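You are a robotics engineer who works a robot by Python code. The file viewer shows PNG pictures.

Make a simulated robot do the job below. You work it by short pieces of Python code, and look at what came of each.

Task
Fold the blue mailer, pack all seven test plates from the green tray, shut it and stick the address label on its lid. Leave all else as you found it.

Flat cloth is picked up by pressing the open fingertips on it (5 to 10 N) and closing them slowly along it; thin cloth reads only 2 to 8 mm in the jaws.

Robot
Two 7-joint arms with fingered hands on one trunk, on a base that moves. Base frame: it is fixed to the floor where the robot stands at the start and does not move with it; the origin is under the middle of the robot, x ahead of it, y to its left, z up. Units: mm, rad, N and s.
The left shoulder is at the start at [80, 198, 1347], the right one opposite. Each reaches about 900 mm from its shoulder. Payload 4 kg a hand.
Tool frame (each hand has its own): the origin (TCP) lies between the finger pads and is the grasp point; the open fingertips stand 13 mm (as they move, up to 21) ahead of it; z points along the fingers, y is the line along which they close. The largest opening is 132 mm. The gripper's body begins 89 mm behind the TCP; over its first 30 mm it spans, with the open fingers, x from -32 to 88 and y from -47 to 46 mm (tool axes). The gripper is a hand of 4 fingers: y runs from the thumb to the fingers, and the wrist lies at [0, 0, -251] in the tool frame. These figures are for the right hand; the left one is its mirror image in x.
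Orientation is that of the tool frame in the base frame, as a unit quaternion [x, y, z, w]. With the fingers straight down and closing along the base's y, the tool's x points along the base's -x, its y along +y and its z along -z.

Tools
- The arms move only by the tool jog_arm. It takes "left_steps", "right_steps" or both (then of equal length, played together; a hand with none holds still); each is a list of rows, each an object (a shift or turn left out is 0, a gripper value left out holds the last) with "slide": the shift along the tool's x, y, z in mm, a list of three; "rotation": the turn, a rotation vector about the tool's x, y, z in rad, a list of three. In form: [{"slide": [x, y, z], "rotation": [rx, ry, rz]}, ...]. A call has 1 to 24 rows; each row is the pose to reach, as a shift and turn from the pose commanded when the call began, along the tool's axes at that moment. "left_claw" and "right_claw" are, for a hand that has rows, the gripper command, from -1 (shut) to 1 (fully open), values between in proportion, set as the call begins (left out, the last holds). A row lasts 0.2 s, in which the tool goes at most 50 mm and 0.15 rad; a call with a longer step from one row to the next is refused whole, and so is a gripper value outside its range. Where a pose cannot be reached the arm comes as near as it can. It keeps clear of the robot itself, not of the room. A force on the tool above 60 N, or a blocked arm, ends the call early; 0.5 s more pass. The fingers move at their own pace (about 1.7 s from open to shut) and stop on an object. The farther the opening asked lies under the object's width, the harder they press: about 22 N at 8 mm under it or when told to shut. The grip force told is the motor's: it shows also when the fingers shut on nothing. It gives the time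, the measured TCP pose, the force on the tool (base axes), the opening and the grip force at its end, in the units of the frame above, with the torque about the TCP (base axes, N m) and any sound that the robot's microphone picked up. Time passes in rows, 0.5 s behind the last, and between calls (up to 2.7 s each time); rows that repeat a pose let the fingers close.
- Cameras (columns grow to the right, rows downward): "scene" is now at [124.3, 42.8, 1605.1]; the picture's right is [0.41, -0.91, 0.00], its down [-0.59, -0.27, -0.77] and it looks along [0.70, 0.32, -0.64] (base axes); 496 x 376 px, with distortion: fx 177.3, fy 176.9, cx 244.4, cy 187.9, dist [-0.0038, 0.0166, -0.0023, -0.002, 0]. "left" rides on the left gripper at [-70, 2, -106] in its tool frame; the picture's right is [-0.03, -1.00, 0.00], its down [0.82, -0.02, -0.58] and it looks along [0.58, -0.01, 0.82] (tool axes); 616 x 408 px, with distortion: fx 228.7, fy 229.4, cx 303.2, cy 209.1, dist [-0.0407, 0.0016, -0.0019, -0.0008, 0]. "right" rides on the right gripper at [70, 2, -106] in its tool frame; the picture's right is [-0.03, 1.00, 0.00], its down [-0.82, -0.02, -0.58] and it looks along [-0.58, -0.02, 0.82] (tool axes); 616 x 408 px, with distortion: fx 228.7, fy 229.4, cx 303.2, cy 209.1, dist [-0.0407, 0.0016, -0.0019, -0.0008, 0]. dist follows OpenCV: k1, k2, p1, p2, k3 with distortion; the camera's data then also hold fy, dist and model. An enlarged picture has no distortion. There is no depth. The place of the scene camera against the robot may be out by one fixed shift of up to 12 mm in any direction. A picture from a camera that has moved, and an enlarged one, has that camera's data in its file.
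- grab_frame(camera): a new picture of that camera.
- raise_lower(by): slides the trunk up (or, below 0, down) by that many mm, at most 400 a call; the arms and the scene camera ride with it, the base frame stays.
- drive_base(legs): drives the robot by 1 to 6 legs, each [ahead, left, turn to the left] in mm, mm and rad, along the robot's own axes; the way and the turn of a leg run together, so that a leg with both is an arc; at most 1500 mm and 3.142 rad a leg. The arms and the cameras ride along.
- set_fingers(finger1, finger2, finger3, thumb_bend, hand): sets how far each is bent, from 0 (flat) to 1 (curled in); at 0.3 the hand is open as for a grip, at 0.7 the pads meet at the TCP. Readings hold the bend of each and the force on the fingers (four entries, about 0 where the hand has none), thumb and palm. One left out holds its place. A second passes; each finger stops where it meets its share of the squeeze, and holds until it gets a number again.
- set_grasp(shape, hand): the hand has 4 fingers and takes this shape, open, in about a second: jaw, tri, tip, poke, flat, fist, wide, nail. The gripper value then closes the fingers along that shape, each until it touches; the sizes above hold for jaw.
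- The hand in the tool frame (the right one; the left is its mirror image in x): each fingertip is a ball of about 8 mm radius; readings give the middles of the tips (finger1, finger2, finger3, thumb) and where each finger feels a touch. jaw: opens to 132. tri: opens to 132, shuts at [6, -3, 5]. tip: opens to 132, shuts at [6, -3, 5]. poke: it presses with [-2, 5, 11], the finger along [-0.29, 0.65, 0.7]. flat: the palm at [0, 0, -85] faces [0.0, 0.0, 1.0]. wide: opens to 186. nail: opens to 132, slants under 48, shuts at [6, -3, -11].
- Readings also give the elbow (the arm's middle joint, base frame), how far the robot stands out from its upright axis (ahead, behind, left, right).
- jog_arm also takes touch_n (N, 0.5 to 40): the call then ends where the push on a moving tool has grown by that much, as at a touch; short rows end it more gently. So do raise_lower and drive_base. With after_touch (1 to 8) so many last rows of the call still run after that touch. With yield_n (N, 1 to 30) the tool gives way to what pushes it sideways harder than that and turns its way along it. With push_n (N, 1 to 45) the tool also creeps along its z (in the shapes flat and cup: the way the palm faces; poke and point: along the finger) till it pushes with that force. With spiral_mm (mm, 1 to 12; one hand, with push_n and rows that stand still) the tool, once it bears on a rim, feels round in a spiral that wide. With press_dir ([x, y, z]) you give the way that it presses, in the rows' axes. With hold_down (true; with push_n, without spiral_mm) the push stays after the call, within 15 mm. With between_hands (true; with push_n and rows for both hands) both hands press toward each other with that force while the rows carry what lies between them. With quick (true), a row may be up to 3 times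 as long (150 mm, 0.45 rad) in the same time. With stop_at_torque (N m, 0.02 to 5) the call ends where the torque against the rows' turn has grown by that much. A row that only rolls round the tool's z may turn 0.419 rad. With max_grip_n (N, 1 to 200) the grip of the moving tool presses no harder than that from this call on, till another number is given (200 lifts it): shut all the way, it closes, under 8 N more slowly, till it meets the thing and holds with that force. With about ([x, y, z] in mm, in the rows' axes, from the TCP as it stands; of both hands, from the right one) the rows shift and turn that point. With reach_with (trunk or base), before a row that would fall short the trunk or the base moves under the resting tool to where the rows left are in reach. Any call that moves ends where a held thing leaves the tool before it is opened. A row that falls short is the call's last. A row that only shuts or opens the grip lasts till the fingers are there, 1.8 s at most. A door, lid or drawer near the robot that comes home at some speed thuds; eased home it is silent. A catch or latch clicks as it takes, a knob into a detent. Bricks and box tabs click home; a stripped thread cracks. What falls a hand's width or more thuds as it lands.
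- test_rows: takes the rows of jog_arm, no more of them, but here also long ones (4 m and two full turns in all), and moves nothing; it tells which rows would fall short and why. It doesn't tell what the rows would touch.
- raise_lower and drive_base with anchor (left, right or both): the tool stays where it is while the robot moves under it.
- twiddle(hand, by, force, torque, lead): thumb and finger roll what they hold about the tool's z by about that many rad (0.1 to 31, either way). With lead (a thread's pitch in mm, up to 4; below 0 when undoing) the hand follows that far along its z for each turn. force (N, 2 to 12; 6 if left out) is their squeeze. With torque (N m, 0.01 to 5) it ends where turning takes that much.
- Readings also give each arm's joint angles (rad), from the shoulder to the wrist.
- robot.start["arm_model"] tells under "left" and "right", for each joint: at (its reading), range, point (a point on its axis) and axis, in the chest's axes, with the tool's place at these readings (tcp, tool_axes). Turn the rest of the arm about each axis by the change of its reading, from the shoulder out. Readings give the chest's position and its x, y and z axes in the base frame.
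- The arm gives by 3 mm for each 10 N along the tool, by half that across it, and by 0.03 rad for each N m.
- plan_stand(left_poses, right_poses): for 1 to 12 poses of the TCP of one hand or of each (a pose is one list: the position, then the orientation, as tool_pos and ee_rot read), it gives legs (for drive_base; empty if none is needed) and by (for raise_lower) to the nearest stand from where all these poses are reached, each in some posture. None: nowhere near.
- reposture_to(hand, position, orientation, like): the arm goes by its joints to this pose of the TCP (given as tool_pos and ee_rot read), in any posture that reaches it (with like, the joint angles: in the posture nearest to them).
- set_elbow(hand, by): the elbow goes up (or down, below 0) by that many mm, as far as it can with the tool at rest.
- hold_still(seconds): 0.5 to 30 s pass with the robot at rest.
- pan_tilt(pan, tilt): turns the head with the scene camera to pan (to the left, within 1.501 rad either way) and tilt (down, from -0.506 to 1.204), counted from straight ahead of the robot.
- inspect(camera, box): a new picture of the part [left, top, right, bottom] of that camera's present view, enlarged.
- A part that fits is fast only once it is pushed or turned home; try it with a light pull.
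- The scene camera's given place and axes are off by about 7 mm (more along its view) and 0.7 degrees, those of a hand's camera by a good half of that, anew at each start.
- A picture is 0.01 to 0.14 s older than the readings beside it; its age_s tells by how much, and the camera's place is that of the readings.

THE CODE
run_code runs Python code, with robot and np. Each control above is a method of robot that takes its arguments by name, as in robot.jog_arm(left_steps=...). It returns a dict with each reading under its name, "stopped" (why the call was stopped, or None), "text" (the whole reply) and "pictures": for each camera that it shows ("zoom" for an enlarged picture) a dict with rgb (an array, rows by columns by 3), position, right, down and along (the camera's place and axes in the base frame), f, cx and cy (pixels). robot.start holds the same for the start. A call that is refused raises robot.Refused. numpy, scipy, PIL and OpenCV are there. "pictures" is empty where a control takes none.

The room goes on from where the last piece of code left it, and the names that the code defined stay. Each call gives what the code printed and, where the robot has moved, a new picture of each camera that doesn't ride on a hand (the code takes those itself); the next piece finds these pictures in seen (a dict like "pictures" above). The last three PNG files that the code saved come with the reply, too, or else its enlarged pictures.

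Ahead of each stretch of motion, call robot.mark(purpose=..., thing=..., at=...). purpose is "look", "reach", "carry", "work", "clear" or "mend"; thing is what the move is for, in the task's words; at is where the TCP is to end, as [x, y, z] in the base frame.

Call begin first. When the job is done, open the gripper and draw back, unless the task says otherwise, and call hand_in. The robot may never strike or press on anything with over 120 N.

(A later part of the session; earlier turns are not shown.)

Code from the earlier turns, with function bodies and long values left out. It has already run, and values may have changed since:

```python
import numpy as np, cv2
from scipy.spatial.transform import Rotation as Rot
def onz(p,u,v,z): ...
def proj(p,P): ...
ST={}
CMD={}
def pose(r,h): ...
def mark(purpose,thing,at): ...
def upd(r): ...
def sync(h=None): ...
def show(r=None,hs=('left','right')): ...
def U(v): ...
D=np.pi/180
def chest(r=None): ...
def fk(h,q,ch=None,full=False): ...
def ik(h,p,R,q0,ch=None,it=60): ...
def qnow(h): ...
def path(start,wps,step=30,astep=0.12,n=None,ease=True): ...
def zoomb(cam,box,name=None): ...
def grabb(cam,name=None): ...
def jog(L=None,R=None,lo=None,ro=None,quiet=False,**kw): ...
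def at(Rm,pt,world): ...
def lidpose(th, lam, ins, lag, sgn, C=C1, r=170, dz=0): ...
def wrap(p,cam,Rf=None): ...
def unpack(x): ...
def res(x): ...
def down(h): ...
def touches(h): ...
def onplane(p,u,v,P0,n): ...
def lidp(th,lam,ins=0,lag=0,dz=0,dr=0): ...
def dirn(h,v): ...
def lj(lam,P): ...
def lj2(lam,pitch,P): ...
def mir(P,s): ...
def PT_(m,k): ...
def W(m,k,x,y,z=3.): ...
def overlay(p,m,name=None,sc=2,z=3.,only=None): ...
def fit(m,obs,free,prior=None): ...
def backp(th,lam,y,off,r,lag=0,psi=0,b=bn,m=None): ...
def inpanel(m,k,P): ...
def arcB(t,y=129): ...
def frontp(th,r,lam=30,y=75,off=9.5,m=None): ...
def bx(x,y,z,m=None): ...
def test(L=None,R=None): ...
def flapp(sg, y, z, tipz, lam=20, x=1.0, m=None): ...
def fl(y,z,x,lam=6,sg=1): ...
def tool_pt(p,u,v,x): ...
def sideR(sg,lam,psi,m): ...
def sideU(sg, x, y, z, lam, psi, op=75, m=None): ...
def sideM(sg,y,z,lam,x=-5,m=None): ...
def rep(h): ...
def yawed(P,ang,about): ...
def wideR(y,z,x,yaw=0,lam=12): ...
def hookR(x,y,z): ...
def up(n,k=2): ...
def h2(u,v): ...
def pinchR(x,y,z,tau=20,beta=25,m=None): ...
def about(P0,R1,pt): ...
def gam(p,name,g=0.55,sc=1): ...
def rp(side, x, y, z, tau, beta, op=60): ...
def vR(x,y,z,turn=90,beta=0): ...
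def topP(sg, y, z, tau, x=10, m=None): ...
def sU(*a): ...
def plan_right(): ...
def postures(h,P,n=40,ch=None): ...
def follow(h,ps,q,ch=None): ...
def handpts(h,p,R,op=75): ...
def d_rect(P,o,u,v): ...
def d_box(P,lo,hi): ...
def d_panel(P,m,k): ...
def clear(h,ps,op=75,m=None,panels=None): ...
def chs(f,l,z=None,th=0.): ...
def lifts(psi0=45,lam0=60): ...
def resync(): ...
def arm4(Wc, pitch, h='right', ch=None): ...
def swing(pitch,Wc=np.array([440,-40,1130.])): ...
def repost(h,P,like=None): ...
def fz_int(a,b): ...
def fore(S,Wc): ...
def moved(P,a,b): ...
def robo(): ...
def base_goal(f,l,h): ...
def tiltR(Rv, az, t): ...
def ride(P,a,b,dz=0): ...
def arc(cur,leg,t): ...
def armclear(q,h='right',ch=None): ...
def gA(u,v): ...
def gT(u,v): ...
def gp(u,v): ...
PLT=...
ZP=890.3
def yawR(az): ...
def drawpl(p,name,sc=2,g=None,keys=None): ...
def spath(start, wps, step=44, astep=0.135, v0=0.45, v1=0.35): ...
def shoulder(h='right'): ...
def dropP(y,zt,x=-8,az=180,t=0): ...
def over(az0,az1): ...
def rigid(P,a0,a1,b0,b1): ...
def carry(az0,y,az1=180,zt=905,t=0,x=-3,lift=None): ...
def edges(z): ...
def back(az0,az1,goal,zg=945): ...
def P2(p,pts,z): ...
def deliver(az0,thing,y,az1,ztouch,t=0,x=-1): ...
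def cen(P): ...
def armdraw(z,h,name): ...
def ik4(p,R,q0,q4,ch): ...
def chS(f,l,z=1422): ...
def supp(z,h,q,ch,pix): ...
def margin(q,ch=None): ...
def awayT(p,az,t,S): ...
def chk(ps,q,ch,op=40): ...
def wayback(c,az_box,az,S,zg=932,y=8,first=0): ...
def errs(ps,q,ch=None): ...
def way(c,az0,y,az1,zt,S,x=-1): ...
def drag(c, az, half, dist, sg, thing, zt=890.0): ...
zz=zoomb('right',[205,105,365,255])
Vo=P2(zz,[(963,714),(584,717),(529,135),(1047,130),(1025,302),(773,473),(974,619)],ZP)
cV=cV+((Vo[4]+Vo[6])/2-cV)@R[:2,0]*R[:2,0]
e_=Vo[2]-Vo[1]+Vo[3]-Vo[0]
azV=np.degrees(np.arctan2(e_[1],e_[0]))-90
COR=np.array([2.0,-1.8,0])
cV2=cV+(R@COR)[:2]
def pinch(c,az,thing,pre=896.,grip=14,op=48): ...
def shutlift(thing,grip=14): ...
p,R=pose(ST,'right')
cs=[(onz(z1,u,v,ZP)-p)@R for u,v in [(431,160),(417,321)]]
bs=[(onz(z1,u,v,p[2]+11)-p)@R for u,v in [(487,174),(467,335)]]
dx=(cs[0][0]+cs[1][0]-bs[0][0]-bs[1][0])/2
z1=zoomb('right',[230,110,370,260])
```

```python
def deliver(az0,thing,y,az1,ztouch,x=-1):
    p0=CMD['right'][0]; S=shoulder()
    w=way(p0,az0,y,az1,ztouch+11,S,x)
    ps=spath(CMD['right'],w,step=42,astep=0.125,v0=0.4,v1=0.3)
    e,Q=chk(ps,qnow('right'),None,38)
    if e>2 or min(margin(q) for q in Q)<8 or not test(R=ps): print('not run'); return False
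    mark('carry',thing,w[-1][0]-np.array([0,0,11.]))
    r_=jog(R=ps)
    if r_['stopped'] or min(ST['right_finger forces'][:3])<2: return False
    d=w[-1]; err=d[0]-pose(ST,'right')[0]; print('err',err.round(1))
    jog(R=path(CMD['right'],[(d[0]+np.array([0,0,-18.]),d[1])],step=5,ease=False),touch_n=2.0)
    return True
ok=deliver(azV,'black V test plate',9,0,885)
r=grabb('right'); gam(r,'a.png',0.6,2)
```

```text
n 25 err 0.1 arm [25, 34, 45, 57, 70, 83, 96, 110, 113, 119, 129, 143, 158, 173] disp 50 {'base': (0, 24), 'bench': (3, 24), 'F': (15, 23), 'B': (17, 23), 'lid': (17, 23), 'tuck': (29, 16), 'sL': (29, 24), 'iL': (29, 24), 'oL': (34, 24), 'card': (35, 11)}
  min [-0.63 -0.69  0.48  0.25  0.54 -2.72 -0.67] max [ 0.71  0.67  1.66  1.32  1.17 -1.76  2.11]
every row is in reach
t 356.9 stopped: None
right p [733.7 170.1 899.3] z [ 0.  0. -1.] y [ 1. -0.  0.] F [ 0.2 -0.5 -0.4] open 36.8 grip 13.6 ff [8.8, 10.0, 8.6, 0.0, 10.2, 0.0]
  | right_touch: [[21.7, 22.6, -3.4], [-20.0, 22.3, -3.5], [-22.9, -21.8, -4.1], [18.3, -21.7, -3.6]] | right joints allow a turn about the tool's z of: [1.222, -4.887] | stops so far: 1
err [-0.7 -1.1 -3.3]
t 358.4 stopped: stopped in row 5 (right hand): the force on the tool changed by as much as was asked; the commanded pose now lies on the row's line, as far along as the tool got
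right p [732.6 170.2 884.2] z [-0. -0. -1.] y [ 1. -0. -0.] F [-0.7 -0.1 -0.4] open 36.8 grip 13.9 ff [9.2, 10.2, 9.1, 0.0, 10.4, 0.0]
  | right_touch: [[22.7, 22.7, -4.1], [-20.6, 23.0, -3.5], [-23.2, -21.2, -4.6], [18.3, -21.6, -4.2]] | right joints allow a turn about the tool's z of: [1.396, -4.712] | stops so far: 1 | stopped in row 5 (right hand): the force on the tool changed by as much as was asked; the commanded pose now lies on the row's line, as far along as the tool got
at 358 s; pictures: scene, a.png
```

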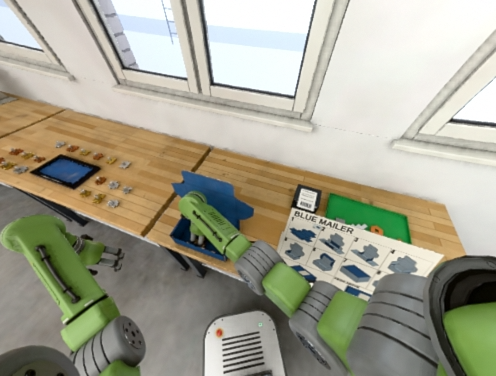

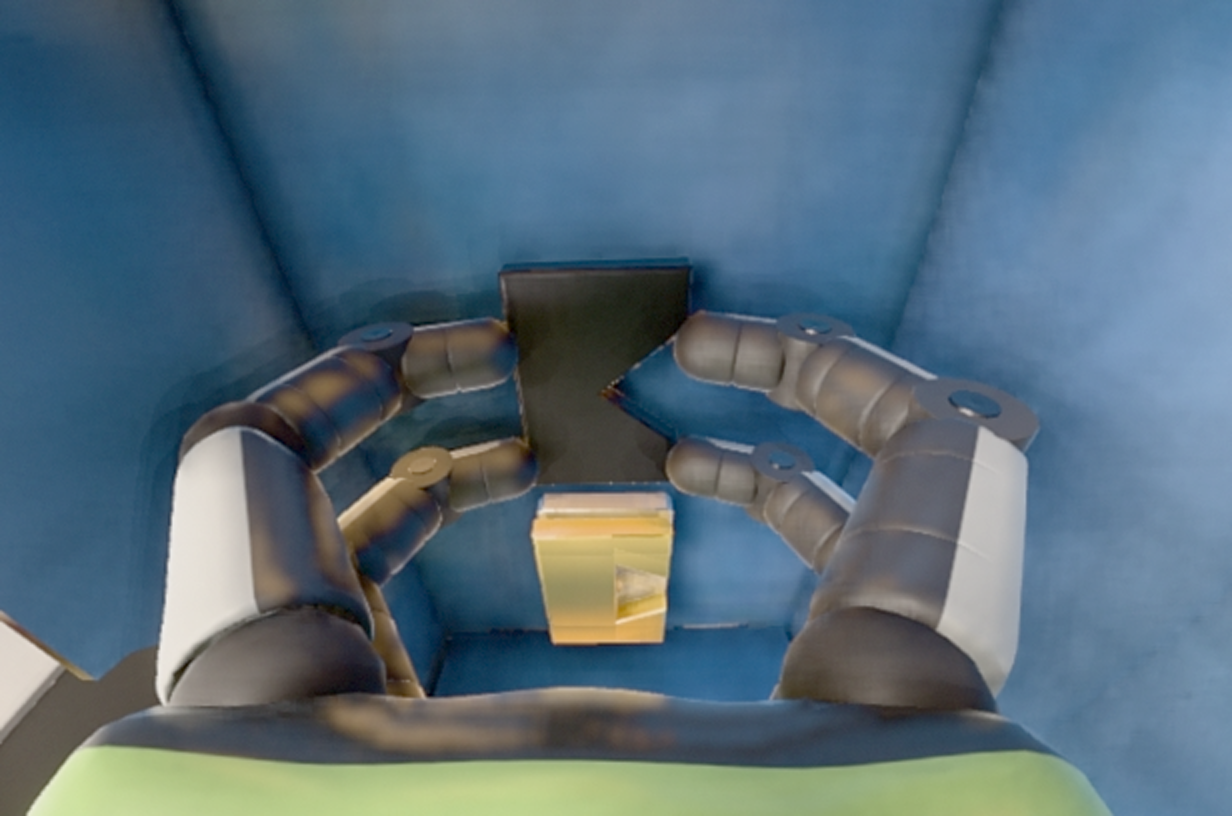

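```python
del PLT['V']
S=shoulder(); print(S); cH=cen(PLT['hex'])
def outway(c,az,y,zg):
    p0,R0=CMD['right']; azb=np.degrees(np.arctan2(R0[1,1],R0[0,1]))
    w=way(c,az,y,azb,897,shoulder())[::-1]
    return [(p0+np.array([0,0,50.]),R0)]+w[2:-1]+[(np.array([c[0],c[1],zg],float),yawR(az))]
for zg in (1000,960,930):
    ps=spath(CMD['right'],outway(cH,-3,9,zg),step=46,astep=0.135,v0=0.35,v1=0.35)
    e,Q=follow('right',ps,qnow('right')); print(zg,e,[margin(q) for q in Q][-10:],Q[-1].round(2))
    for q4 in (None,0.05):
        q=Q[-1] if q4 is None else ik4(*ps[-1],Q[-1],q4,None)[0]
        e,Q2=follow('right',path(ps[-1],[(np.r_[cH,881],yawR(-3))],step=15),q); print('  ',q4,round(e,1),[margin(q) for q in Q2],Q2[-1].round(2), (fk('right',q,None,True)[2][3]).round())
```

```text
[ 518.12378484 -290.8063865  1407.82257853]
1000 0.11483801825653783 [70, 57, 46, 36, 28, 21, 17, 17, 20, 23] [ 1.    0.7   0.26  0.85  0.83 -2.28  0.39]
   None 0.1 [19, 12, 5, -2, -7, -12, -16, -18, -18] [ 1.    0.87 -0.06  0.63  0.53 -1.73  0.09] [ 754. -417. 1213.]
   0.05 0.1 [73, 63, 54, 45, 37, 29, 21, 15, 12] [ 1.    0.81  0.31  0.16  0.45 -1.53  0.01] [ 754. -417. 1295.]
960 0.1659420095757529 [68, 56, 46, 36, 25, 15, 7, 2, 2, 3] [ 1.    0.73  0.16  0.83  0.73 -2.12  0.29]
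   None 0.1 [0, -5, -9, -13, -16, -18, -18] [ 1.    0.87 -0.06  0.63  0.53 -1.73  0.09] [ 752. -416. 1204.]
   0.05 0.1 [51, 44, 36, 29, 22, 16, 13] [ 1.    0.82  0.32  0.14  0.44 -1.52  0.01] [ 759. -419. 1282.]
930 0.22376904490846355 [66, 55, 44, 34, 22, 9, -1, -8, -9, -8] [ 1.    0.76  0.08  0.78  0.65 -1.99  0.22]
   None 0.3 [-11, -14, -17, -18, -19] [ 1.    0.86 -0.06  0.63  0.53 -1.73  0.09] [ 752. -416. 1201.]
   0.05 0.1 [37, 30, 24, 18, 15] [ 1.    0.82  0.32  0.12  0.44 -1.51  0.  ] [ 764. -422. 1274.]
at 358 s; pictures: none, as the robot has not moved
```

```python
mark('clear','black V test plate',CMD['right'][0]+np.array([0,0,100.]))
p0,R0=CMD['right']
jog(R=[(p0,R0),(p0+np.array([0,0,1.]),R0)],ro=48,quiet=True); print(ST['right_opening'],ST['right_finger forces'])
upd(robot.raise_lower(by=20)); sync(); print(ST['stopped'],chest()[0],pose(ST,'right')[0],ST['right_opening'])
ps=spath(CMD['right'],outway(cH,-3,9,1015),step=46,astep=0.135,v0=0.5,v1=0.35)
e,Q=chk(ps,qnow('right'),None,48); print([margin(q) for q in Q][-8:])
if e<2 and test(R=ps):
    mark('reach','copper hexagon test plate',[*cH,881])
    jog(R=ps)
    print(margin(qnow('right')),chest()[0],qnow('right'))
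    if not ST['stopped']:
        upd(robot.set_elbow(hand='right',by=90)); show(hs=['right']); sync()
        print(margin(qnow('right')),chest()[0],qnow('right'))
        r=grabb('right'); drawpl(r,'a.png')
```

```text
48.4 [0.0, 0.0, 0.1, 0.0, 0.1, 0.0]
None [ 353.56695736 -155.52198129 1425.3       ] [733.49883373 170.56245458 906.2       ] 48.4
n 24 err 0.2 arm [134, 141, 150, 161, 173, 183, 195, 206, 194, 176, 158, 137, 116, 98] disp 85 {'lid': (18, 0), 'F': (22, 0), 'B': (22, 0), 'tuck': (29, 6), 'base': (33, 0), 'card': (34, 11), 'bench': (36, 0), 'wR': (37, 6)}
  min [-0.63 -0.78  0.44  0.55  0.63 -2.62  0.34] max [ 1.    0.64  1.66  1.31  1.09 -1.94  2.  ]
[60, 51, 44, 39, 38, 40, 44, 48]
every row is in reach
t 366.5 stopped: None
right p [1025.4 -561.4 1015.8] z [-0.  0. -1.] y [ 1.   -0.04 -0.  ] F [ 0.5 -0.2  0.1] open 48.4 grip 0.0 ff [0.1, 0.0, 0.0, 0.0, 0.1, 0.0]
  | right joints allow a turn about the tool's z of: [2.793, -3.316] | stops so far: 1
54 [ 355.11902181 -159.32080952 1415.5       ] [ 0.997  0.609  0.606  0.525  0.752 -2.162  0.311]
t 367.5 stopped: None
right p [1024.3 -559.7 1016.4] z [-0. -0. -1.] y [ 1.   -0.04 -0.  ] F [0.  0.1 0.4] open 48.4 grip 0.1 ff [0.1, 0.0, 0.0, 0.1, 0.1, 0.1]
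  | right hand out of reach, approached as far as the arm can: row 1 | stops so far: 1
88 [ 353.7078823  -158.56009586 1434.        ] [ 0.997  0.606  0.796  0.178  0.621 -1.922  0.178]
at 368 s; pictures: scene, a.png
```

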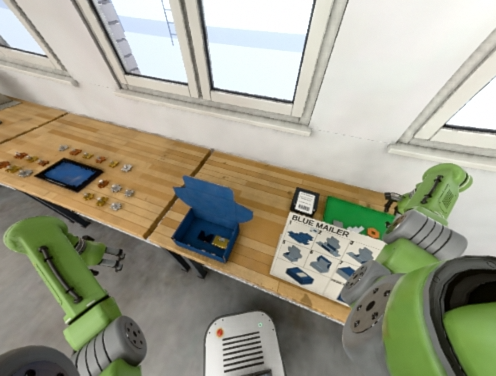

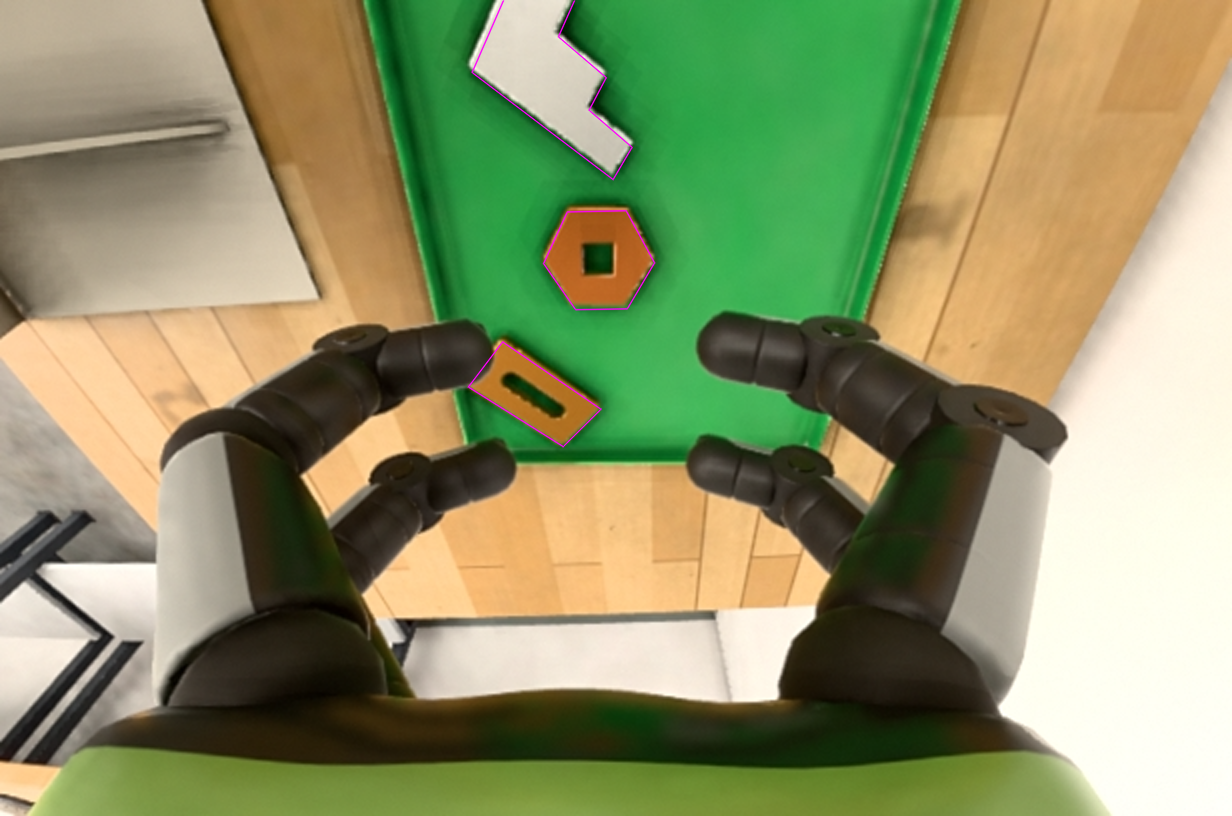

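```python
ps=spath(CMD['right'],[(np.r_[cH,912],yawR(-3))],step=35,v0=0.5,v1=0.35)
e,Q=follow('right',ps+path(ps[-1],[(np.r_[cH,881],yawR(-3))],step=15),qnow('right')); print(e,[margin(q) for q in Q],Q[-1].round(2))
if min(margin(q) for q in Q)>12:
    jog(R=ps); print(margin(qnow('right')),chest()[0],qnow('right'))
    zz=zoomb('right',[225,95,385,255]); gam(zz,'b.png',0.7,2)
```

```text
0.19771001578139674 [79, 63, 49, 36, 32, 30, 27, 25, 25] [ 0.99  0.95  0.03  0.24  0.41 -1.44 -0.02]
t 369.7 stopped: None
right p [1024.  -563.5  910. ] z [ 0.  0. -1.] y [ 1.   -0.05  0.  ] F [ 0.  -0.9  0. ] open 48.4 grip 0.0 ff [0.1, 0.0, 0.1, 0.0, 0.1, 0.0]
  | right joints allow a turn about the tool's z of: [2.967, -2.967] | stops so far: 1
28 [ 355.25170362 -159.27186529 1427.8       ] [ 1.002  0.761  0.354  0.237  0.489 -1.616  0.044]
at 370 s; pictures: scene, b.png
```

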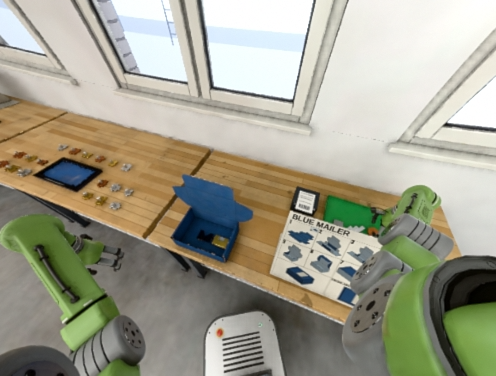

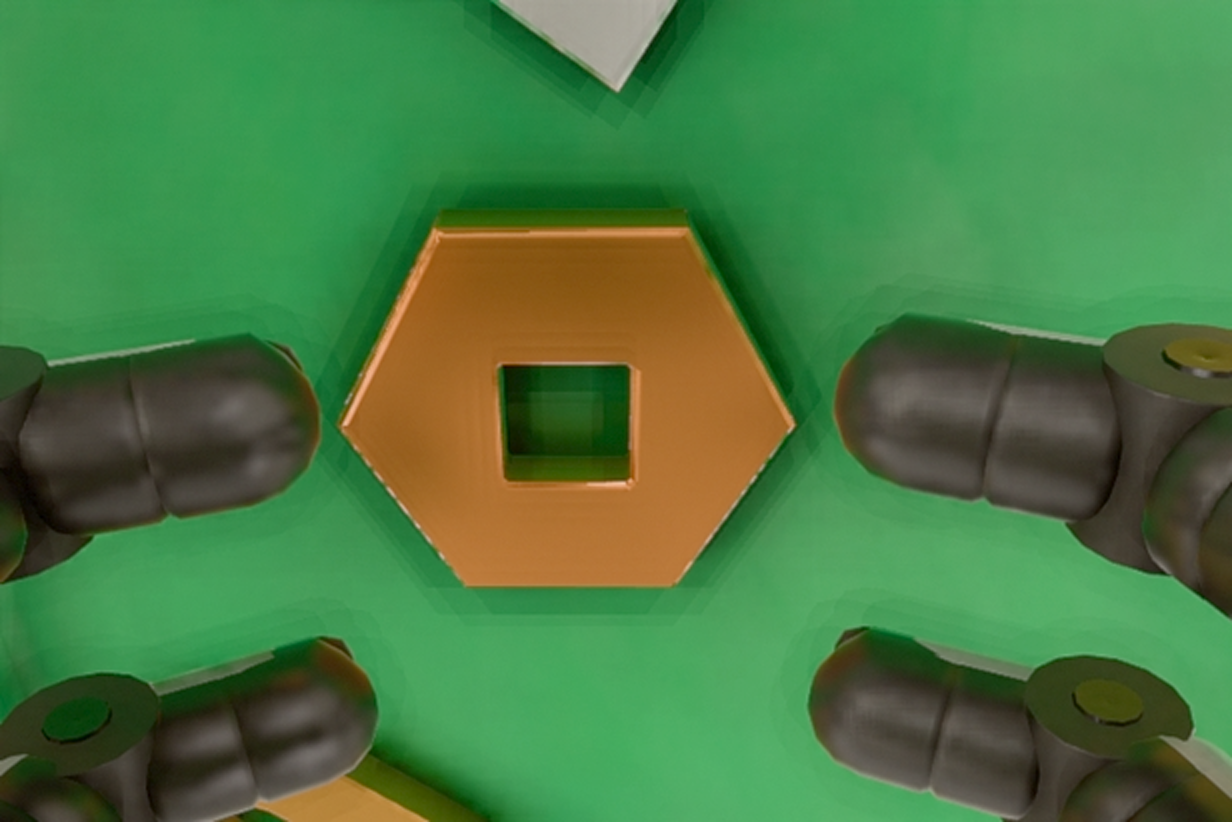

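```python
COR=np.array([0.5,-1.8,0])
Ho=P2(zz,[(795,426),(676,587),(467,586),(340,428),(436,229),(690,227)],ZP); p,R=pose(ST,'right')
print(((np.c_[Ho,np.full(6,ZP)]-p)@R)[:,:2].round(1)); cH=Ho.mean(0)+(R@COR)[:2]; e_=Ho[0]-Ho[3]; azH=np.degrees(np.arctan2(e_[1],e_[0])); print(cH,azH)
if pinch(cH,azH,'copper hexagon test plate',pre=896.):
    d=(np.r_[cH,0]-pose(ST,'right')[0])@pose(ST,'right')[1]; print('off',d[:2].round(1))
    shutlift('copper hexagon test plate')
z1=zoomb('right',[230,110,370,260]); gam(z1,'a.png',0.6,1)
```

```text
[[  1.9  27.8]
 [-22.   13.4]
 [-21.1 -14.8]
 [  3.  -28.2]
 [ 27.3 -13.7]
 [ 26.8  14.5]]
[1022.28582662 -560.1746608 ] -4.303871752637948
err [-0.3 -3.   0.5] op 48.4 margin 13
t 373.0 stopped: stopped in row 4 (right hand): the force on the tool changed by as much as was asked; the commanded pose now lies on the row's line, as far along as the tool got
right p [1023.5 -555.7  881.4] z [ 0. -0. -1.] y [ 1.   -0.08  0.  ] F [0.3 0.3 2.6] open 48.4 grip 0.0 ff [0.5, 0.7, 0.8, 0.1, 0.0, 0.0]
  | right_touch: [[19.8, 27.6, -2.3], [-16.9, 27.9, -1.1], [-16.6, -28.1, -1.8], -] | right joints allow a turn about the tool's z of: [2.967, -2.967] | stops so far: 1 | stopped in row 4 (right hand): the force on the tool changed by as much as was asked; the commanded pose now lies on the row's line, as far along as the tool got
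off [-0.7 -1.4]
t 375.5 stopped: None
right p [1022.4 -557.7  880.4] z [ 0.  0. -1.] y [ 1.   -0.08  0.  ] F [0.  0.  3.3] open 33.1 grip 13.6 ff [11.7, 12.2, 12.8, 0.0, 10.4, 0.0]
  | left_mean force: [-0.22, -0.17, 0.12] | right_mean force: [-0.44, 0.38, 3.08] | right_touch: [[13.4, 16.5, -5.2], [-14.7, 19.8, -9.8], [-15.4, -21.9, -11.0], [12.9, -20.0, -4.5]] | right joints allow a turn about the tool's z of: [2.967, -2.967] | stops so far: 1
t 376.8 stopped: None
right p [1022.  -557.2  900.4] z [ 0.  0. -1.] y [ 1.   -0.07  0.  ] F [ 1.   0.7 -1.4] open 32.4 grip 13.4 ff [10.8, 11.5, 13.0, 0.0, 8.8, 0.0]
  | right_touch: [[14.2, 17.0, -4.8], [-15.2, 20.1, -9.3], [-16.2, -22.1, -11.0], [14.3, -19.6, -4.5]] | right joints allow a turn about the tool's z of: [2.967, -3.142] | stops so far: 1
at 377 s; pictures: scene, a.png
```

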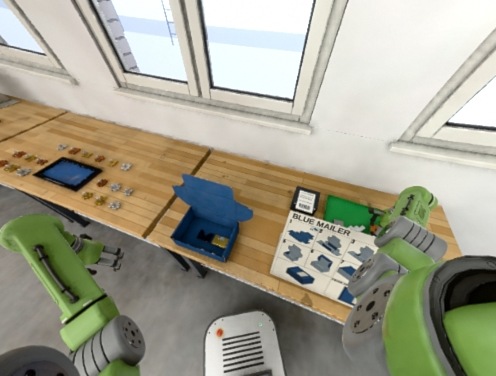

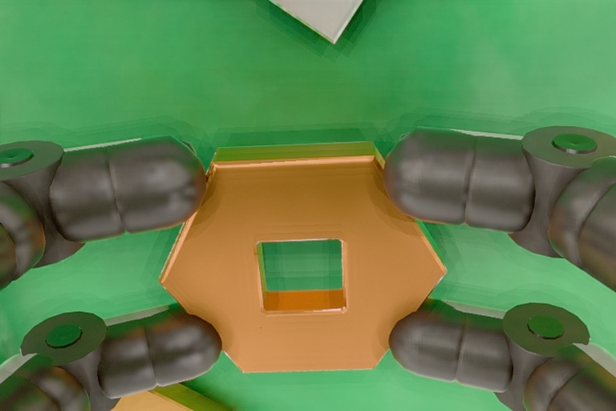

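```python
from scipy.optimize import least_squares
def pnp(z,M,uv):
    p,R=pose(ST,'right'); M=np.c_[M,np.zeros(len(M))]
    def X(v): return M@Rot.from_rotvec(v[3:]).as_matrix().T+v[:3]
    s_=least_squares(lambda v:(proj(z,p+X(v)@R.T)-np.array(uv)).ravel(),[0,0,-6,0,0,0]); return X(s_.x).round(1),np.degrees(s_.x[3:]).round(1),np.abs(s_.fun).max().round(1)
a=np.radians([90,150,210,270,330,30]); M=28.1*np.c_[np.cos(a),np.sin(a)]
print(pnp(z1,M,[(446,270),(376,369),(243,373),(161,283),(215,166),(375,157)]))
print(ST['right_fingertips'])
```

```text
(array([[ -3.1,  28.1, -11.2],
       [-27.7,  14.6, -12.6],
       [-28.3, -13.5, -12.9],
       [ -4.3, -28.1, -12. ],
       [ 20.3, -14.6, -10.6],
       [ 20.9,  13.5, -10.3]]), array([ 0.7, -2.7, -1.2]), np.float64(2.1))
[[18.0, 21.5, -11.3], [-17.7, 24.0, -12.3], [-17.6, -26.1, -11.2], [18.5, -25.4, -10.8]]
at 377 s; pictures: none, as the robot has not moved
```

```python
ok=deliver(azH,'copper hexagon test plate',74,0,882)
r=grabb('right'); gam(r,'a.png',0.6,2)
```

```text
n 29 err 0.1 arm [22, 33, 45, 55, 65, 74, 84, 93, 102, 111, 120, 124, 131, 143] disp 93 {'base': (-3, 28), 'bench': (0, 28), 'iL': (9, 27), 'sL': (11, 27), 'ffL': (14, 27), 'bfL': (14, 27), 'F': (15, 27), 'oL': (16, 28), 'B': (17, 27), 'lid': (18, 27), 'wL': (23, 27), 'tuck': (25, 19), 'card': (38, 13), 'wR': (39, 18)}
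  min [-0.68 -0.77  0.23  0.28  0.48 -2.58  0.12] max [ 0.98  0.78  1.66  1.32  1.05 -1.61  2.02]
every row is in reach
t 384.6 stopped: None
right p [732.4 234.5 891.2] z [ 0.  0. -1.] y [1. 0. 0.] F [-0.2  0.1 -1.8] open 32.5 grip 13.8 ff [12.2, 11.6, 12.6, 0.0, 11.3, 0.1]
  | right_touch: [[13.3, 16.9, -5.3], [-15.6, 19.8, -10.7], [-16.1, -21.3, -11.2], [13.5, -20.0, -5.1]] | right joints allow a turn about the tool's z of: [1.222, -4.712] | stops so far: 1
err [ 0.6 -0.5  1.8]
t 386.0 stopped: stopped in row 4 (right hand): the force on the tool changed by as much as was asked; the commanded pose now lies on the row's line, as far along as the tool got
right p [732.2 235.  881.3] z [ 0.  0. -1.] y [1. 0. 0.] F [-0.1  0.  -1.7] open 32.6 grip 14.3 ff [13.5, 11.4, 13.0, 0.0, 12.0, 0.1]
  | right_touch: [[14.4, 16.8, -5.6], [-16.2, 20.2, -11.5], [-15.7, -21.6, -9.6], [13.0, -19.5, -4.2]] | right joints allow a turn about the tool's z of: [1.396, -4.712] | stops so far: 1 | stopped in row 4 (right hand): the force on the tool changed by as much as was asked; the commanded pose now lies on the row's line, as far along as the tool got
at 386 s; pictures: scene, a.png
```

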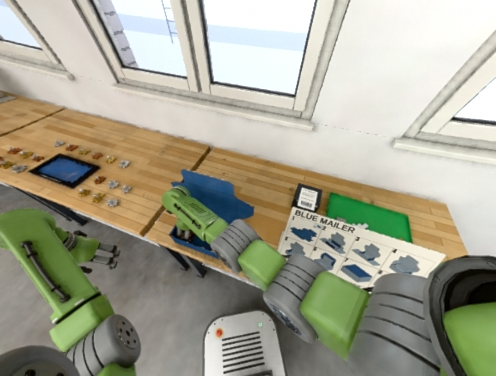

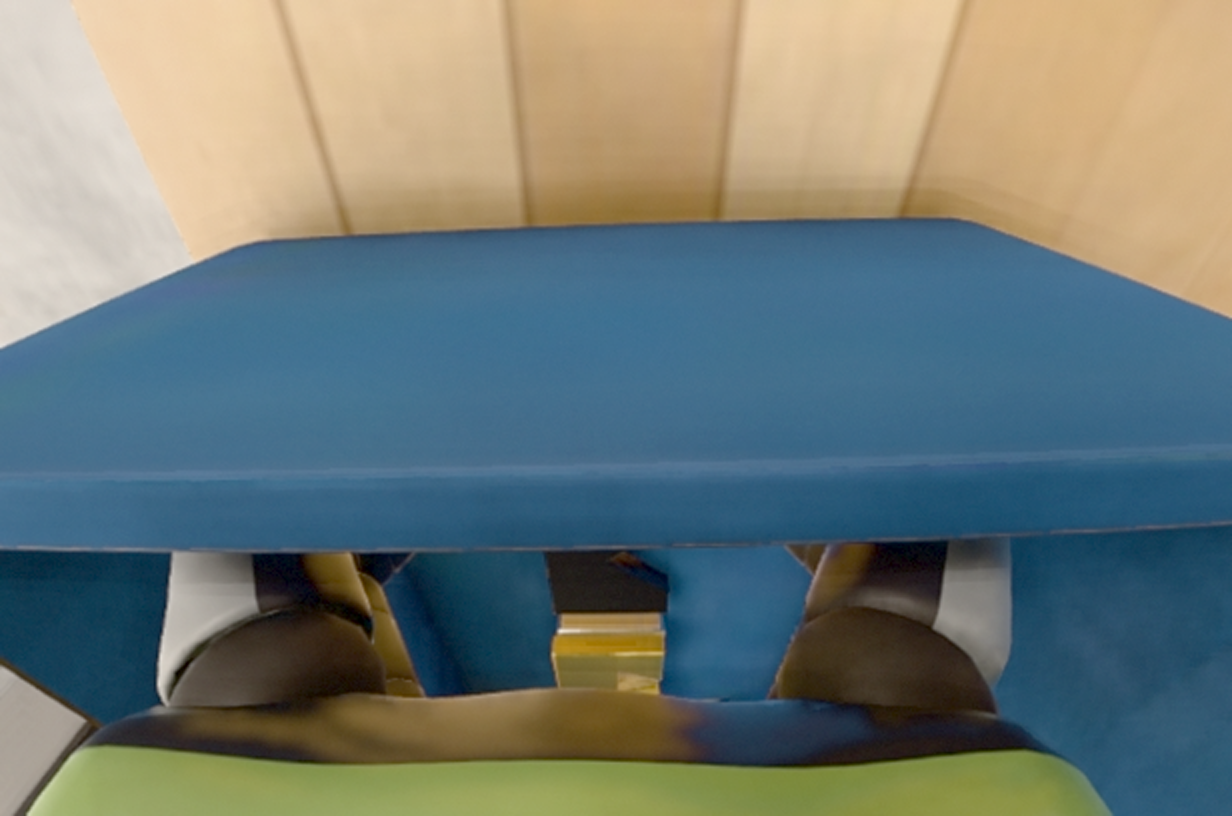

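```python
del PLT['hex']
def leave(thing,c,az,y,nextthing,op=48,zg=1015):
    ps=[CMD['right']]*2+spath(CMD['right'],outway(c,az,y,zg),step=46,astep=0.135,v0=0.35,v1=0.35)
    e,Q=chk(ps,qnow('right'),None,48); print([margin(q) for q in Q][-8:])
    if e>2 or min(margin(q) for q in Q)<12 or not test(R=ps): return False
    mark('clear',thing,ps[6][0]); jog(R=ps[:7],ro=48,quiet=True); print(ST['stopped'],ST['right_opening'],ST['right_finger forces'],ST['right_force'])
    if ST['stopped']: return False
    mark('reach',nextthing,[c[0],c[1],885]); jog(R=ps[7:],ro=op if op!=48 else None)
    print(margin(qnow('right')),chest()[0],qnow('right'))
    return not ST['stopped']
def elbowdown(c,az,z=915):
    upd(robot.set_elbow(hand='right',by=70)); sync(); print(margin(qnow('right')),chest()[0],qnow('right'))
    ps=spath(CMD['right'],[(np.r_[c,z],yawR(az))],step=35,v0=0.5,v1=0.35)
    e,Q=follow('right',ps+path(ps[-1],[(np.r_[c,888],yawR(az))],step=15),qnow('right')); print(round(e,1),[margin(q) for q in Q],Q[-1].round(2))
    if min(margin(q) for q in Q[:len(ps)])<12: return False
    jog(R=ps); print(margin(qnow('right')),chest()[0],qnow('right')); return True
cS=cen(PLT['slot']); dirS=np.array([np.cos(46.4*D),np.sin(46.4*D)]); aS=cS+8*dirS
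if leave('copper hexagon test plate',aS,46.4,74,'slotted test plate',op=58) and elbowdown(aS,46.4):
    r=grabb('right'); drawpl(r,'a.png'); zz=zoomb('right',[195,85,375,265]); gam(zz,'b.png',0.7,2)
```

```text
n 30 err 0.2 arm [145, 145, 145, 147, 152, 154, 156, 161, 168, 175, 176, 185, 185, 170] disp 89 {'bench': (-8, 0), 'base': (-5, 1), 'iL': (8, 2), 'sL': (9, 1), 'oL': (12, 0), 'ffL': (13, 2), 'bfL': (13, 2), 'F': (14, 0), 'B': (18, 2), 'lid': (19, 3), 'wL': (23, 3), 'tuck': (25, 10), 'card': (33, 15), 'wR': (36, 10)}
  min [-0.68 -0.69  0.03  0.36  0.51 -2.86 -0.53] max [ 1.14  0.84  1.66  1.32  1.32 -1.68  2.06]
[30, 22, 15, 10, 10, 14, 21, 25]
at 386 s; pictures: none, as the robot has not moved
```

```python
def outway(c,az,y,zg):
    p0,R0=CMD['right']; azb=np.degrees(np.arctan2(R0[1,1],R0[0,1]))
    w=way(c,az,y,azb,897,shoulder())[::-1][2:-1]
    w[-1]=(np.r_[w[-1][0][:2],max(1040,zg+35)],w[-1][1])
    return [(p0+np.array([0,0,50.]),R0)]+w+[(np.array([c[0],c[1],zg],float),yawR(az))]
if leave('copper hexagon test plate',aS,46.4,74,'slotted test plate',op=58,zg=1035) and elbowdown(aS,46.4):
    r=grabb('right'); drawpl(r,'a.png'); zz=zoomb('right',[195,85,375,265]); gam(zz,'b.png',0.7,2)
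```

```text
n 30 err 0.3 arm [145, 145, 145, 147, 152, 154, 156, 161, 167, 175, 176, 184, 185, 171] disp 111 {'bench': (-8, 0), 'base': (-5, 1), 'iL': (8, 2), 'sL': (9, 1), 'oL': (12, 0), 'ffL': (13, 2), 'bfL': (13, 2), 'F': (14, 0), 'B': (18, 2), 'lid': (19, 3), 'wL': (23, 3), 'tuck': (24, 10), 'card': (33, 15), 'wR': (36, 10)}
  min [-0.68 -0.69  0.13  0.36  0.51 -2.86 -0.47] max [ 1.14  0.81  1.66  1.32  1.32 -1.68  2.06]
[54, 50, 43, 36, 32, 31, 34, 37]
every row is in reach
None 48.9 [0.0, 0.1, 0.1, 0.0, 0.1, 0.0] [1.0, 0.3, 0.4]
t 394.4 stopped: None
right p [ 982.3 -636.2 1035. ] z [-0.  0. -1.] y [0.69 0.73 0.  ] F [-0.3  0.1  0.1] open 58.2 grip 0.2 ff [0.0, 0.0, 0.0, 0.0, 0.0, 0.1]
  | right joints allow a turn about the tool's z of: [3.665, -2.443] | stops so far: 1
56 [ 354.39251766 -158.9858592  1402.8       ] [ 1.15   0.66   0.548  0.62   0.852 -2.311 -0.606]
95 [ 355.59372938 -158.76885596 1433.5       ] [ 1.148  0.628  0.771  0.232  0.663 -1.997 -0.792]
0.1 [85, 65, 46, 29, 24, 19, 17] [ 1.14  0.94  0.05  0.26  0.43 -1.47 -1.02]
t 397.8 stopped: None
right p [ 981.4 -630.6  915.2] z [ 0.  0. -1.] y [0.69 0.73 0.  ] F [ 0.2 -0.1 -0.4] open 58.2 grip 0.0 ff [0.0, 0.0, 0.0, 0.0, 0.0, 0.0]
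  | right joints allow a turn about the tool's z of: [4.014, -2.094] | stops so far: 1
19 [ 355.0913039  -159.85861219 1425.9       ] [ 1.141  0.73   0.374  0.295  0.506 -1.67  -0.941]
at 398 s; pictures: scene, a.png, b.png
```

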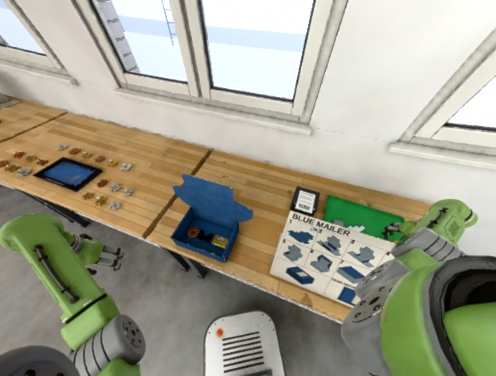

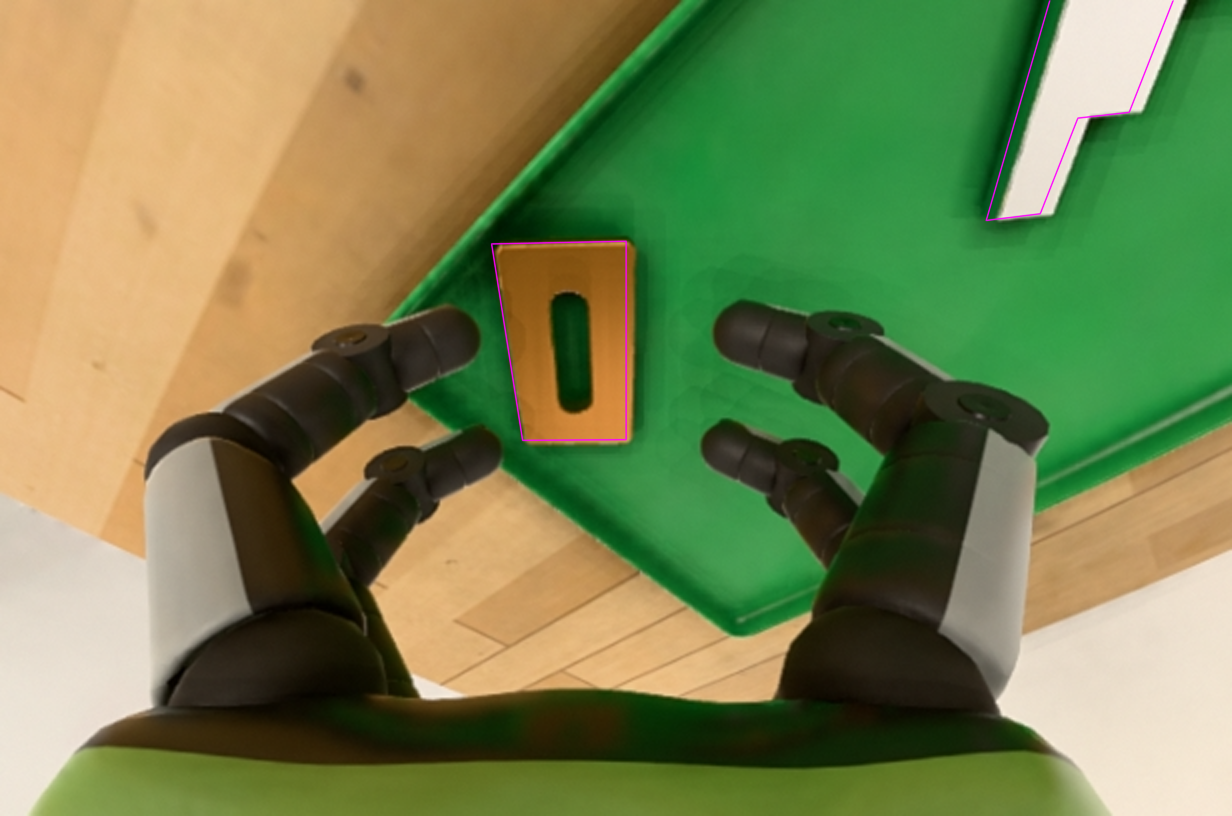

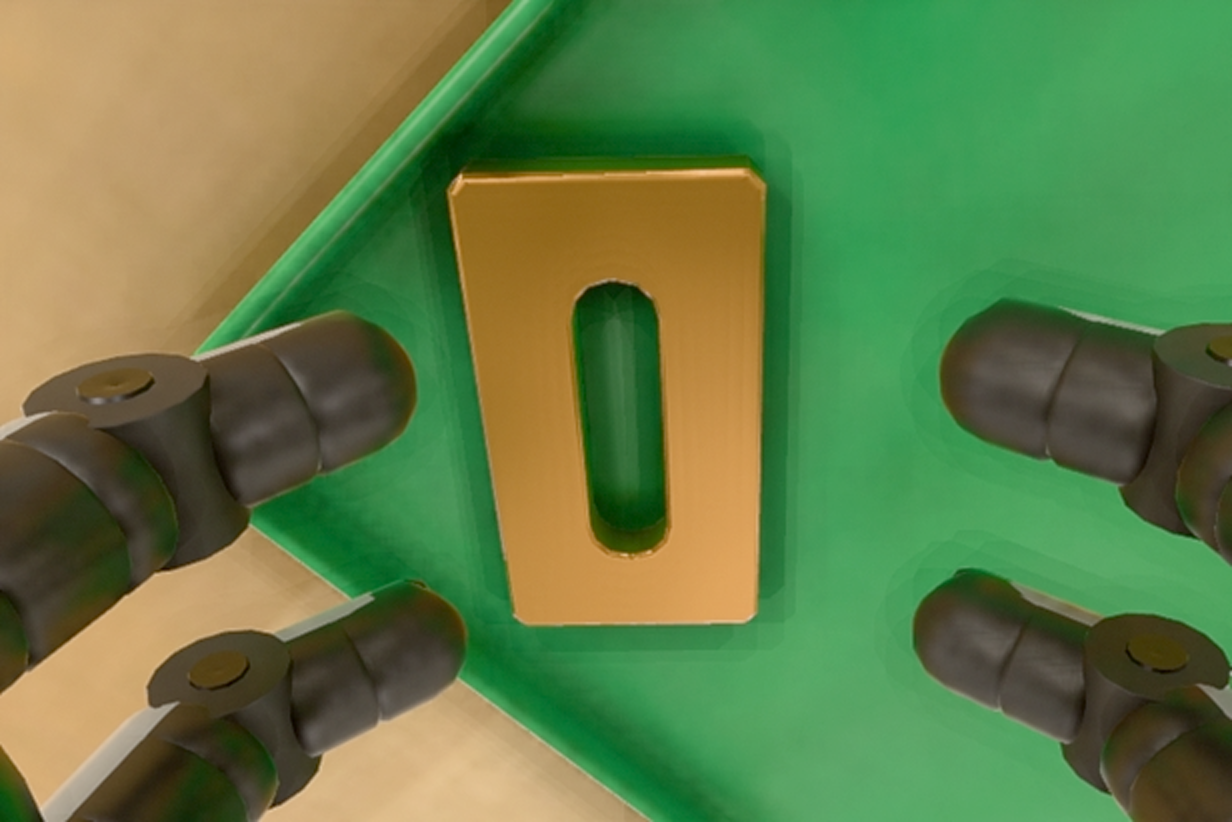

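```python
So=P2(zz,[(757,622),(515,626),(445,175),(767,168)],ZP); p,R=pose(ST,'right'); T=lambda P,z=ZP:((np.c_[P,np.full(len(P),z)]-p)@R)[:,:2]
print(T(So).round(1)); PLT['slot']=So
fw=P2(zz,[(551,0),(290,310)],896); rw=P2(zz,[(280,513),(680,815)],896); print(T(fw,896).round(1),T(rw,896).round(1),fw.round(1),rw.round(1))
cS=So.mean(0)+(R@COR)[:2]; e_=So[2]-So[1]+So[3]-So[0]; azS=np.degrees(np.arctan2(e_[1],e_[0]))-90; print(cS,azS)
def dl(P,L): e=(L[1]-L[0])/np.linalg.norm(L[1]-L[0]); v=P-L[0]; return abs(v[0]*e[1]-v[1]*e[0])
for x in (18,-18):
    t=So.mean(0)+R[:2,:2]@np.array([x-2,-29]); print(x,dl(t,fw).round(1),dl(t,rw).round(1))
for dist in (24,28,32):
    print(dist,[(dl(So.mean(0)+R[:2,:2]@np.array([x,dist-60]),fw).round(1),dl(So.mean(0)+R[:2,:2]@np.array([x,dist-60]),rw).round(1)) for x in (26,-26)])
```

```text
[[-40.4  12.7]
 [-40.3 -28. ]
 [ 32.9 -27.4]
 [ 32.7  13.5]]
[[ 52.7 -11. ]
 [ 17.8 -49.2]] [[-13.5 -58.8]
 [-81.4  -1.6]] [[ 935.6 -602.4]
 [ 934.7 -654.2]] [[ 950.9 -682.6]
 [1039.4 -687.7]]
[ 977.60766365 -639.47981167] 46.03022689875036
18 12.8 33.8
-18 39.4 10.6
24 [(np.float64(0.7), np.float64(34.9)), (np.float64(39.1), np.float64(1.4))]
28 [(np.float64(3.4), np.float64(37.9)), (np.float64(41.8), np.float64(4.4))]
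32 [(np.float64(6.1), np.float64(41.0)), (np.float64(44.5), np.float64(7.5))]
at 398 s; pictures: none, as the robot has not moved
```

```python
def drag(c,az,half,dist,sg,thing,zt=890.,gap=9.5):
    u=sg*np.array([np.cos(az*D),np.sin(az*D)]); Rg=yawR(az)
    a=c-(37-half-gap)*u; b=c-(37-5-half+dist)*u
    mark('reach',thing,[*a,zt])
    jog(R=path(CMD['right'],[(np.r_[a,905],Rg)],n=2),quiet=True)
    err=np.r_[a,905]-pose(ST,'right')[0]; q=qnow('right')
    m=[margin(ik('right',np.r_[v,zt],Rg,q,None)[0]) for v in (a,b)]; print('err',err.round(1),'margin',m,chest()[0][2])
    if min(m)<8: return False
    r_=jog(R=path(CMD['right'],[(np.r_[a,zt]+0.3*err,Rg)],step=5,ease=False),touch_n=3)
    if pose(ST,'right')[0][2]>zt+3.5 or 'leant' in ST['text']: print('too high'); return False
    mark('work',thing,[*b,zt])
    jog(R=path(CMD['right'],[(np.r_[b,zt+0.5],Rg)],step=5),touch_n=6)
    return True
cS2=So.mean(0)+R[:2,:2]@np.array([-0.5,-1.8])
drag(cS2,azS,20.4,27,-1,'slotted test plate',gap=8.5)
print(margin(qnow('right')),chest()[0],qnow('right'))
zz=zoomb('right',[205,105,365,255]); gam(zz,'b.png',0.7,2)
```

```text
err [ 1.2 -1.9 -1.5] margin [12, 25] 1425.9
t 400.5 stopped: None
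right p [ 984.7 -632.7  889.3] z [-0.  0. -1.] y [ 0.69  0.72 -0.  ] F [ 0.5 -1.6  1.7] open 58.2 grip 0.2 ff [0.1, 0.7, 0.1, 0.0, 0.4, 0.1]
  | right_touch: [-, [-18.9, 34.5, 5.2], -, [14.8, -34.5, 4.0]] | right joints allow a turn about the tool's z of: [4.014, -1.92] | stops so far: 1
t 402.4 stopped: None
right p [1007.2 -610.4  889.8] z [-0.  0. -1.] y [ 0.69  0.72 -0.  ] F [-0.6 -0.7  1. ] open 58.1 grip 0.0 ff [0.1, 0.2, 0.5, 0.1, 0.8, 0.1]
  | right_touch: [-, -, [-19.2, -32.3, 0.5], [14.9, -34.0, 3.1]] | right joints allow a turn about the tool's z of: [3.84, -1.92] | stops so far: 1
24 [ 353.12113539 -158.39969614 1423.6       ] [ 1.087  1.037 -0.065  0.276  0.429 -1.48  -0.955]
at 402 s; pictures: scene, b.png
```

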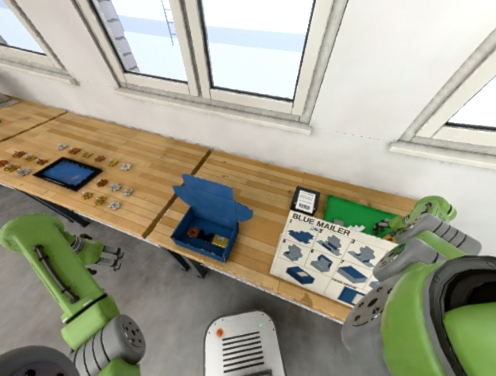

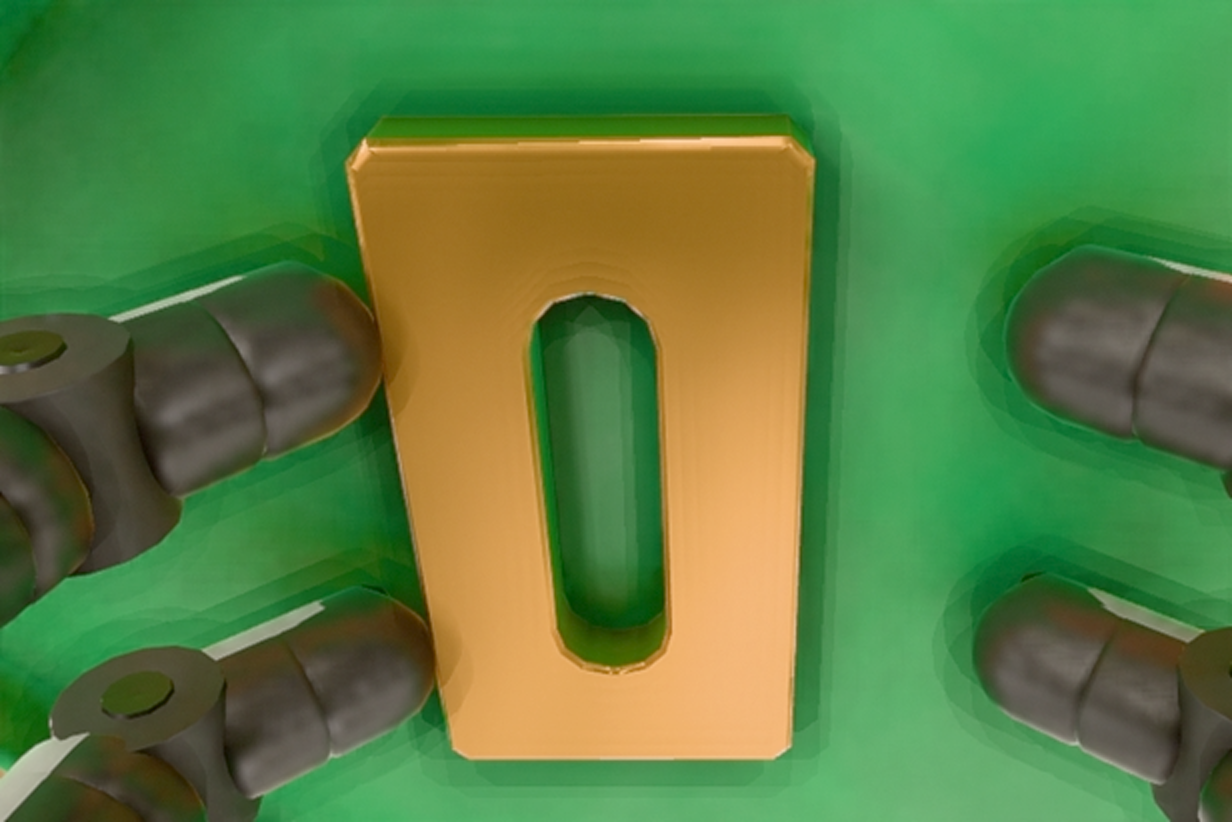

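```python
So=P2(zz,[(791,757),(455,760),(342,140),(815,135)],ZP); p,R=pose(ST,'right'); print(T(So).round(1)); PLT['slot']=So
cS=So.mean(0)+(R@COR)[:2]; e_=So[2]-So[1]+So[3]-So[0]; azS=np.degrees(np.arctan2(e_[1],e_[0]))-90; print(cS,azS)
if pinch(cS,azS,'slotted test plate',pre=892.):
    d=(np.r_[cS,0]-pose(ST,'right')[0])@pose(ST,'right')[1]; print('off',d[:2].round(1),margin(qnow('right')))
    shutlift('slotted test plate')
z1=zoomb('right',[230,110,370,260]); gam(z1,'a.png',0.6,1)
```

```text
[[-37.9  12.5]
 [-37.5 -28.3]
 [ 36.6 -27.3]
 [ 36.   13.9]]
[1001.03019571 -617.0553974 ] 45.17821915970515
err [-1.5 -2.4  2.3] op 51.7 margin 19
t 404.3 stopped: None
right p [ 999.2 -615.6  882.6] z [-0.  0. -1.] y [0.71 0.71 0.  ] F [-0.   0.1 -0.8] open 48.9 grip 0.2 ff [0.1, 0.0, 0.1, 0.0, 0.0, 0.1]
  | right hand out of reach, approached as far as the arm can: row 3 (row 3: the arm is stretched; short by 5.0 mm and 0.0 rad) | right joints allow a turn about the tool's z of: [3.84, -1.92] | stops so far: 1
off [-4.3 -1.2] 18
t 406.6 stopped: None
right p [ 999.  -615.3  882.3] z [ 0.  0. -1.] y [0.7  0.71 0.  ] F [ 0.5 -0.2  2.3] open 34.8 grip 13.8 ff [10.4, 10.6, 10.4, 0.1, 10.8, 0.0]
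  | left_mean force: [0.03, 0.19, 0.07] | right_mean force: [0.9, -0.22, 3.51] | right_touch: [[17.9, 20.3, -8.1], [-18.8, 19.7, -8.8], [-17.2, -20.7, -8.7], [21.3, -21.3, -6.9]] | right joints allow a turn about the tool's z of: [3.84, -1.92] | stops so far: 1
t 407.8 stopped: None
right p [ 998.3 -616.2  901.6] z [-0.  0. -1.] y [0.71 0.71 0.  ] F [ 0.   0.  -1.6] open 33.8 grip 13.8 ff [9.5, 9.8, 10.5, 0.0, 8.9, 0.0]
  | right_touch: [[18.4, 19.9, -4.3], [-19.1, 20.0, -3.9], [-17.8, -19.0, -3.8], [23.0, -19.9, -5.1]] | right joints allow a turn about the tool's z of: [3.84, -2.094] | stops so far: 1
at 408 s; pictures: scene, a.png
```

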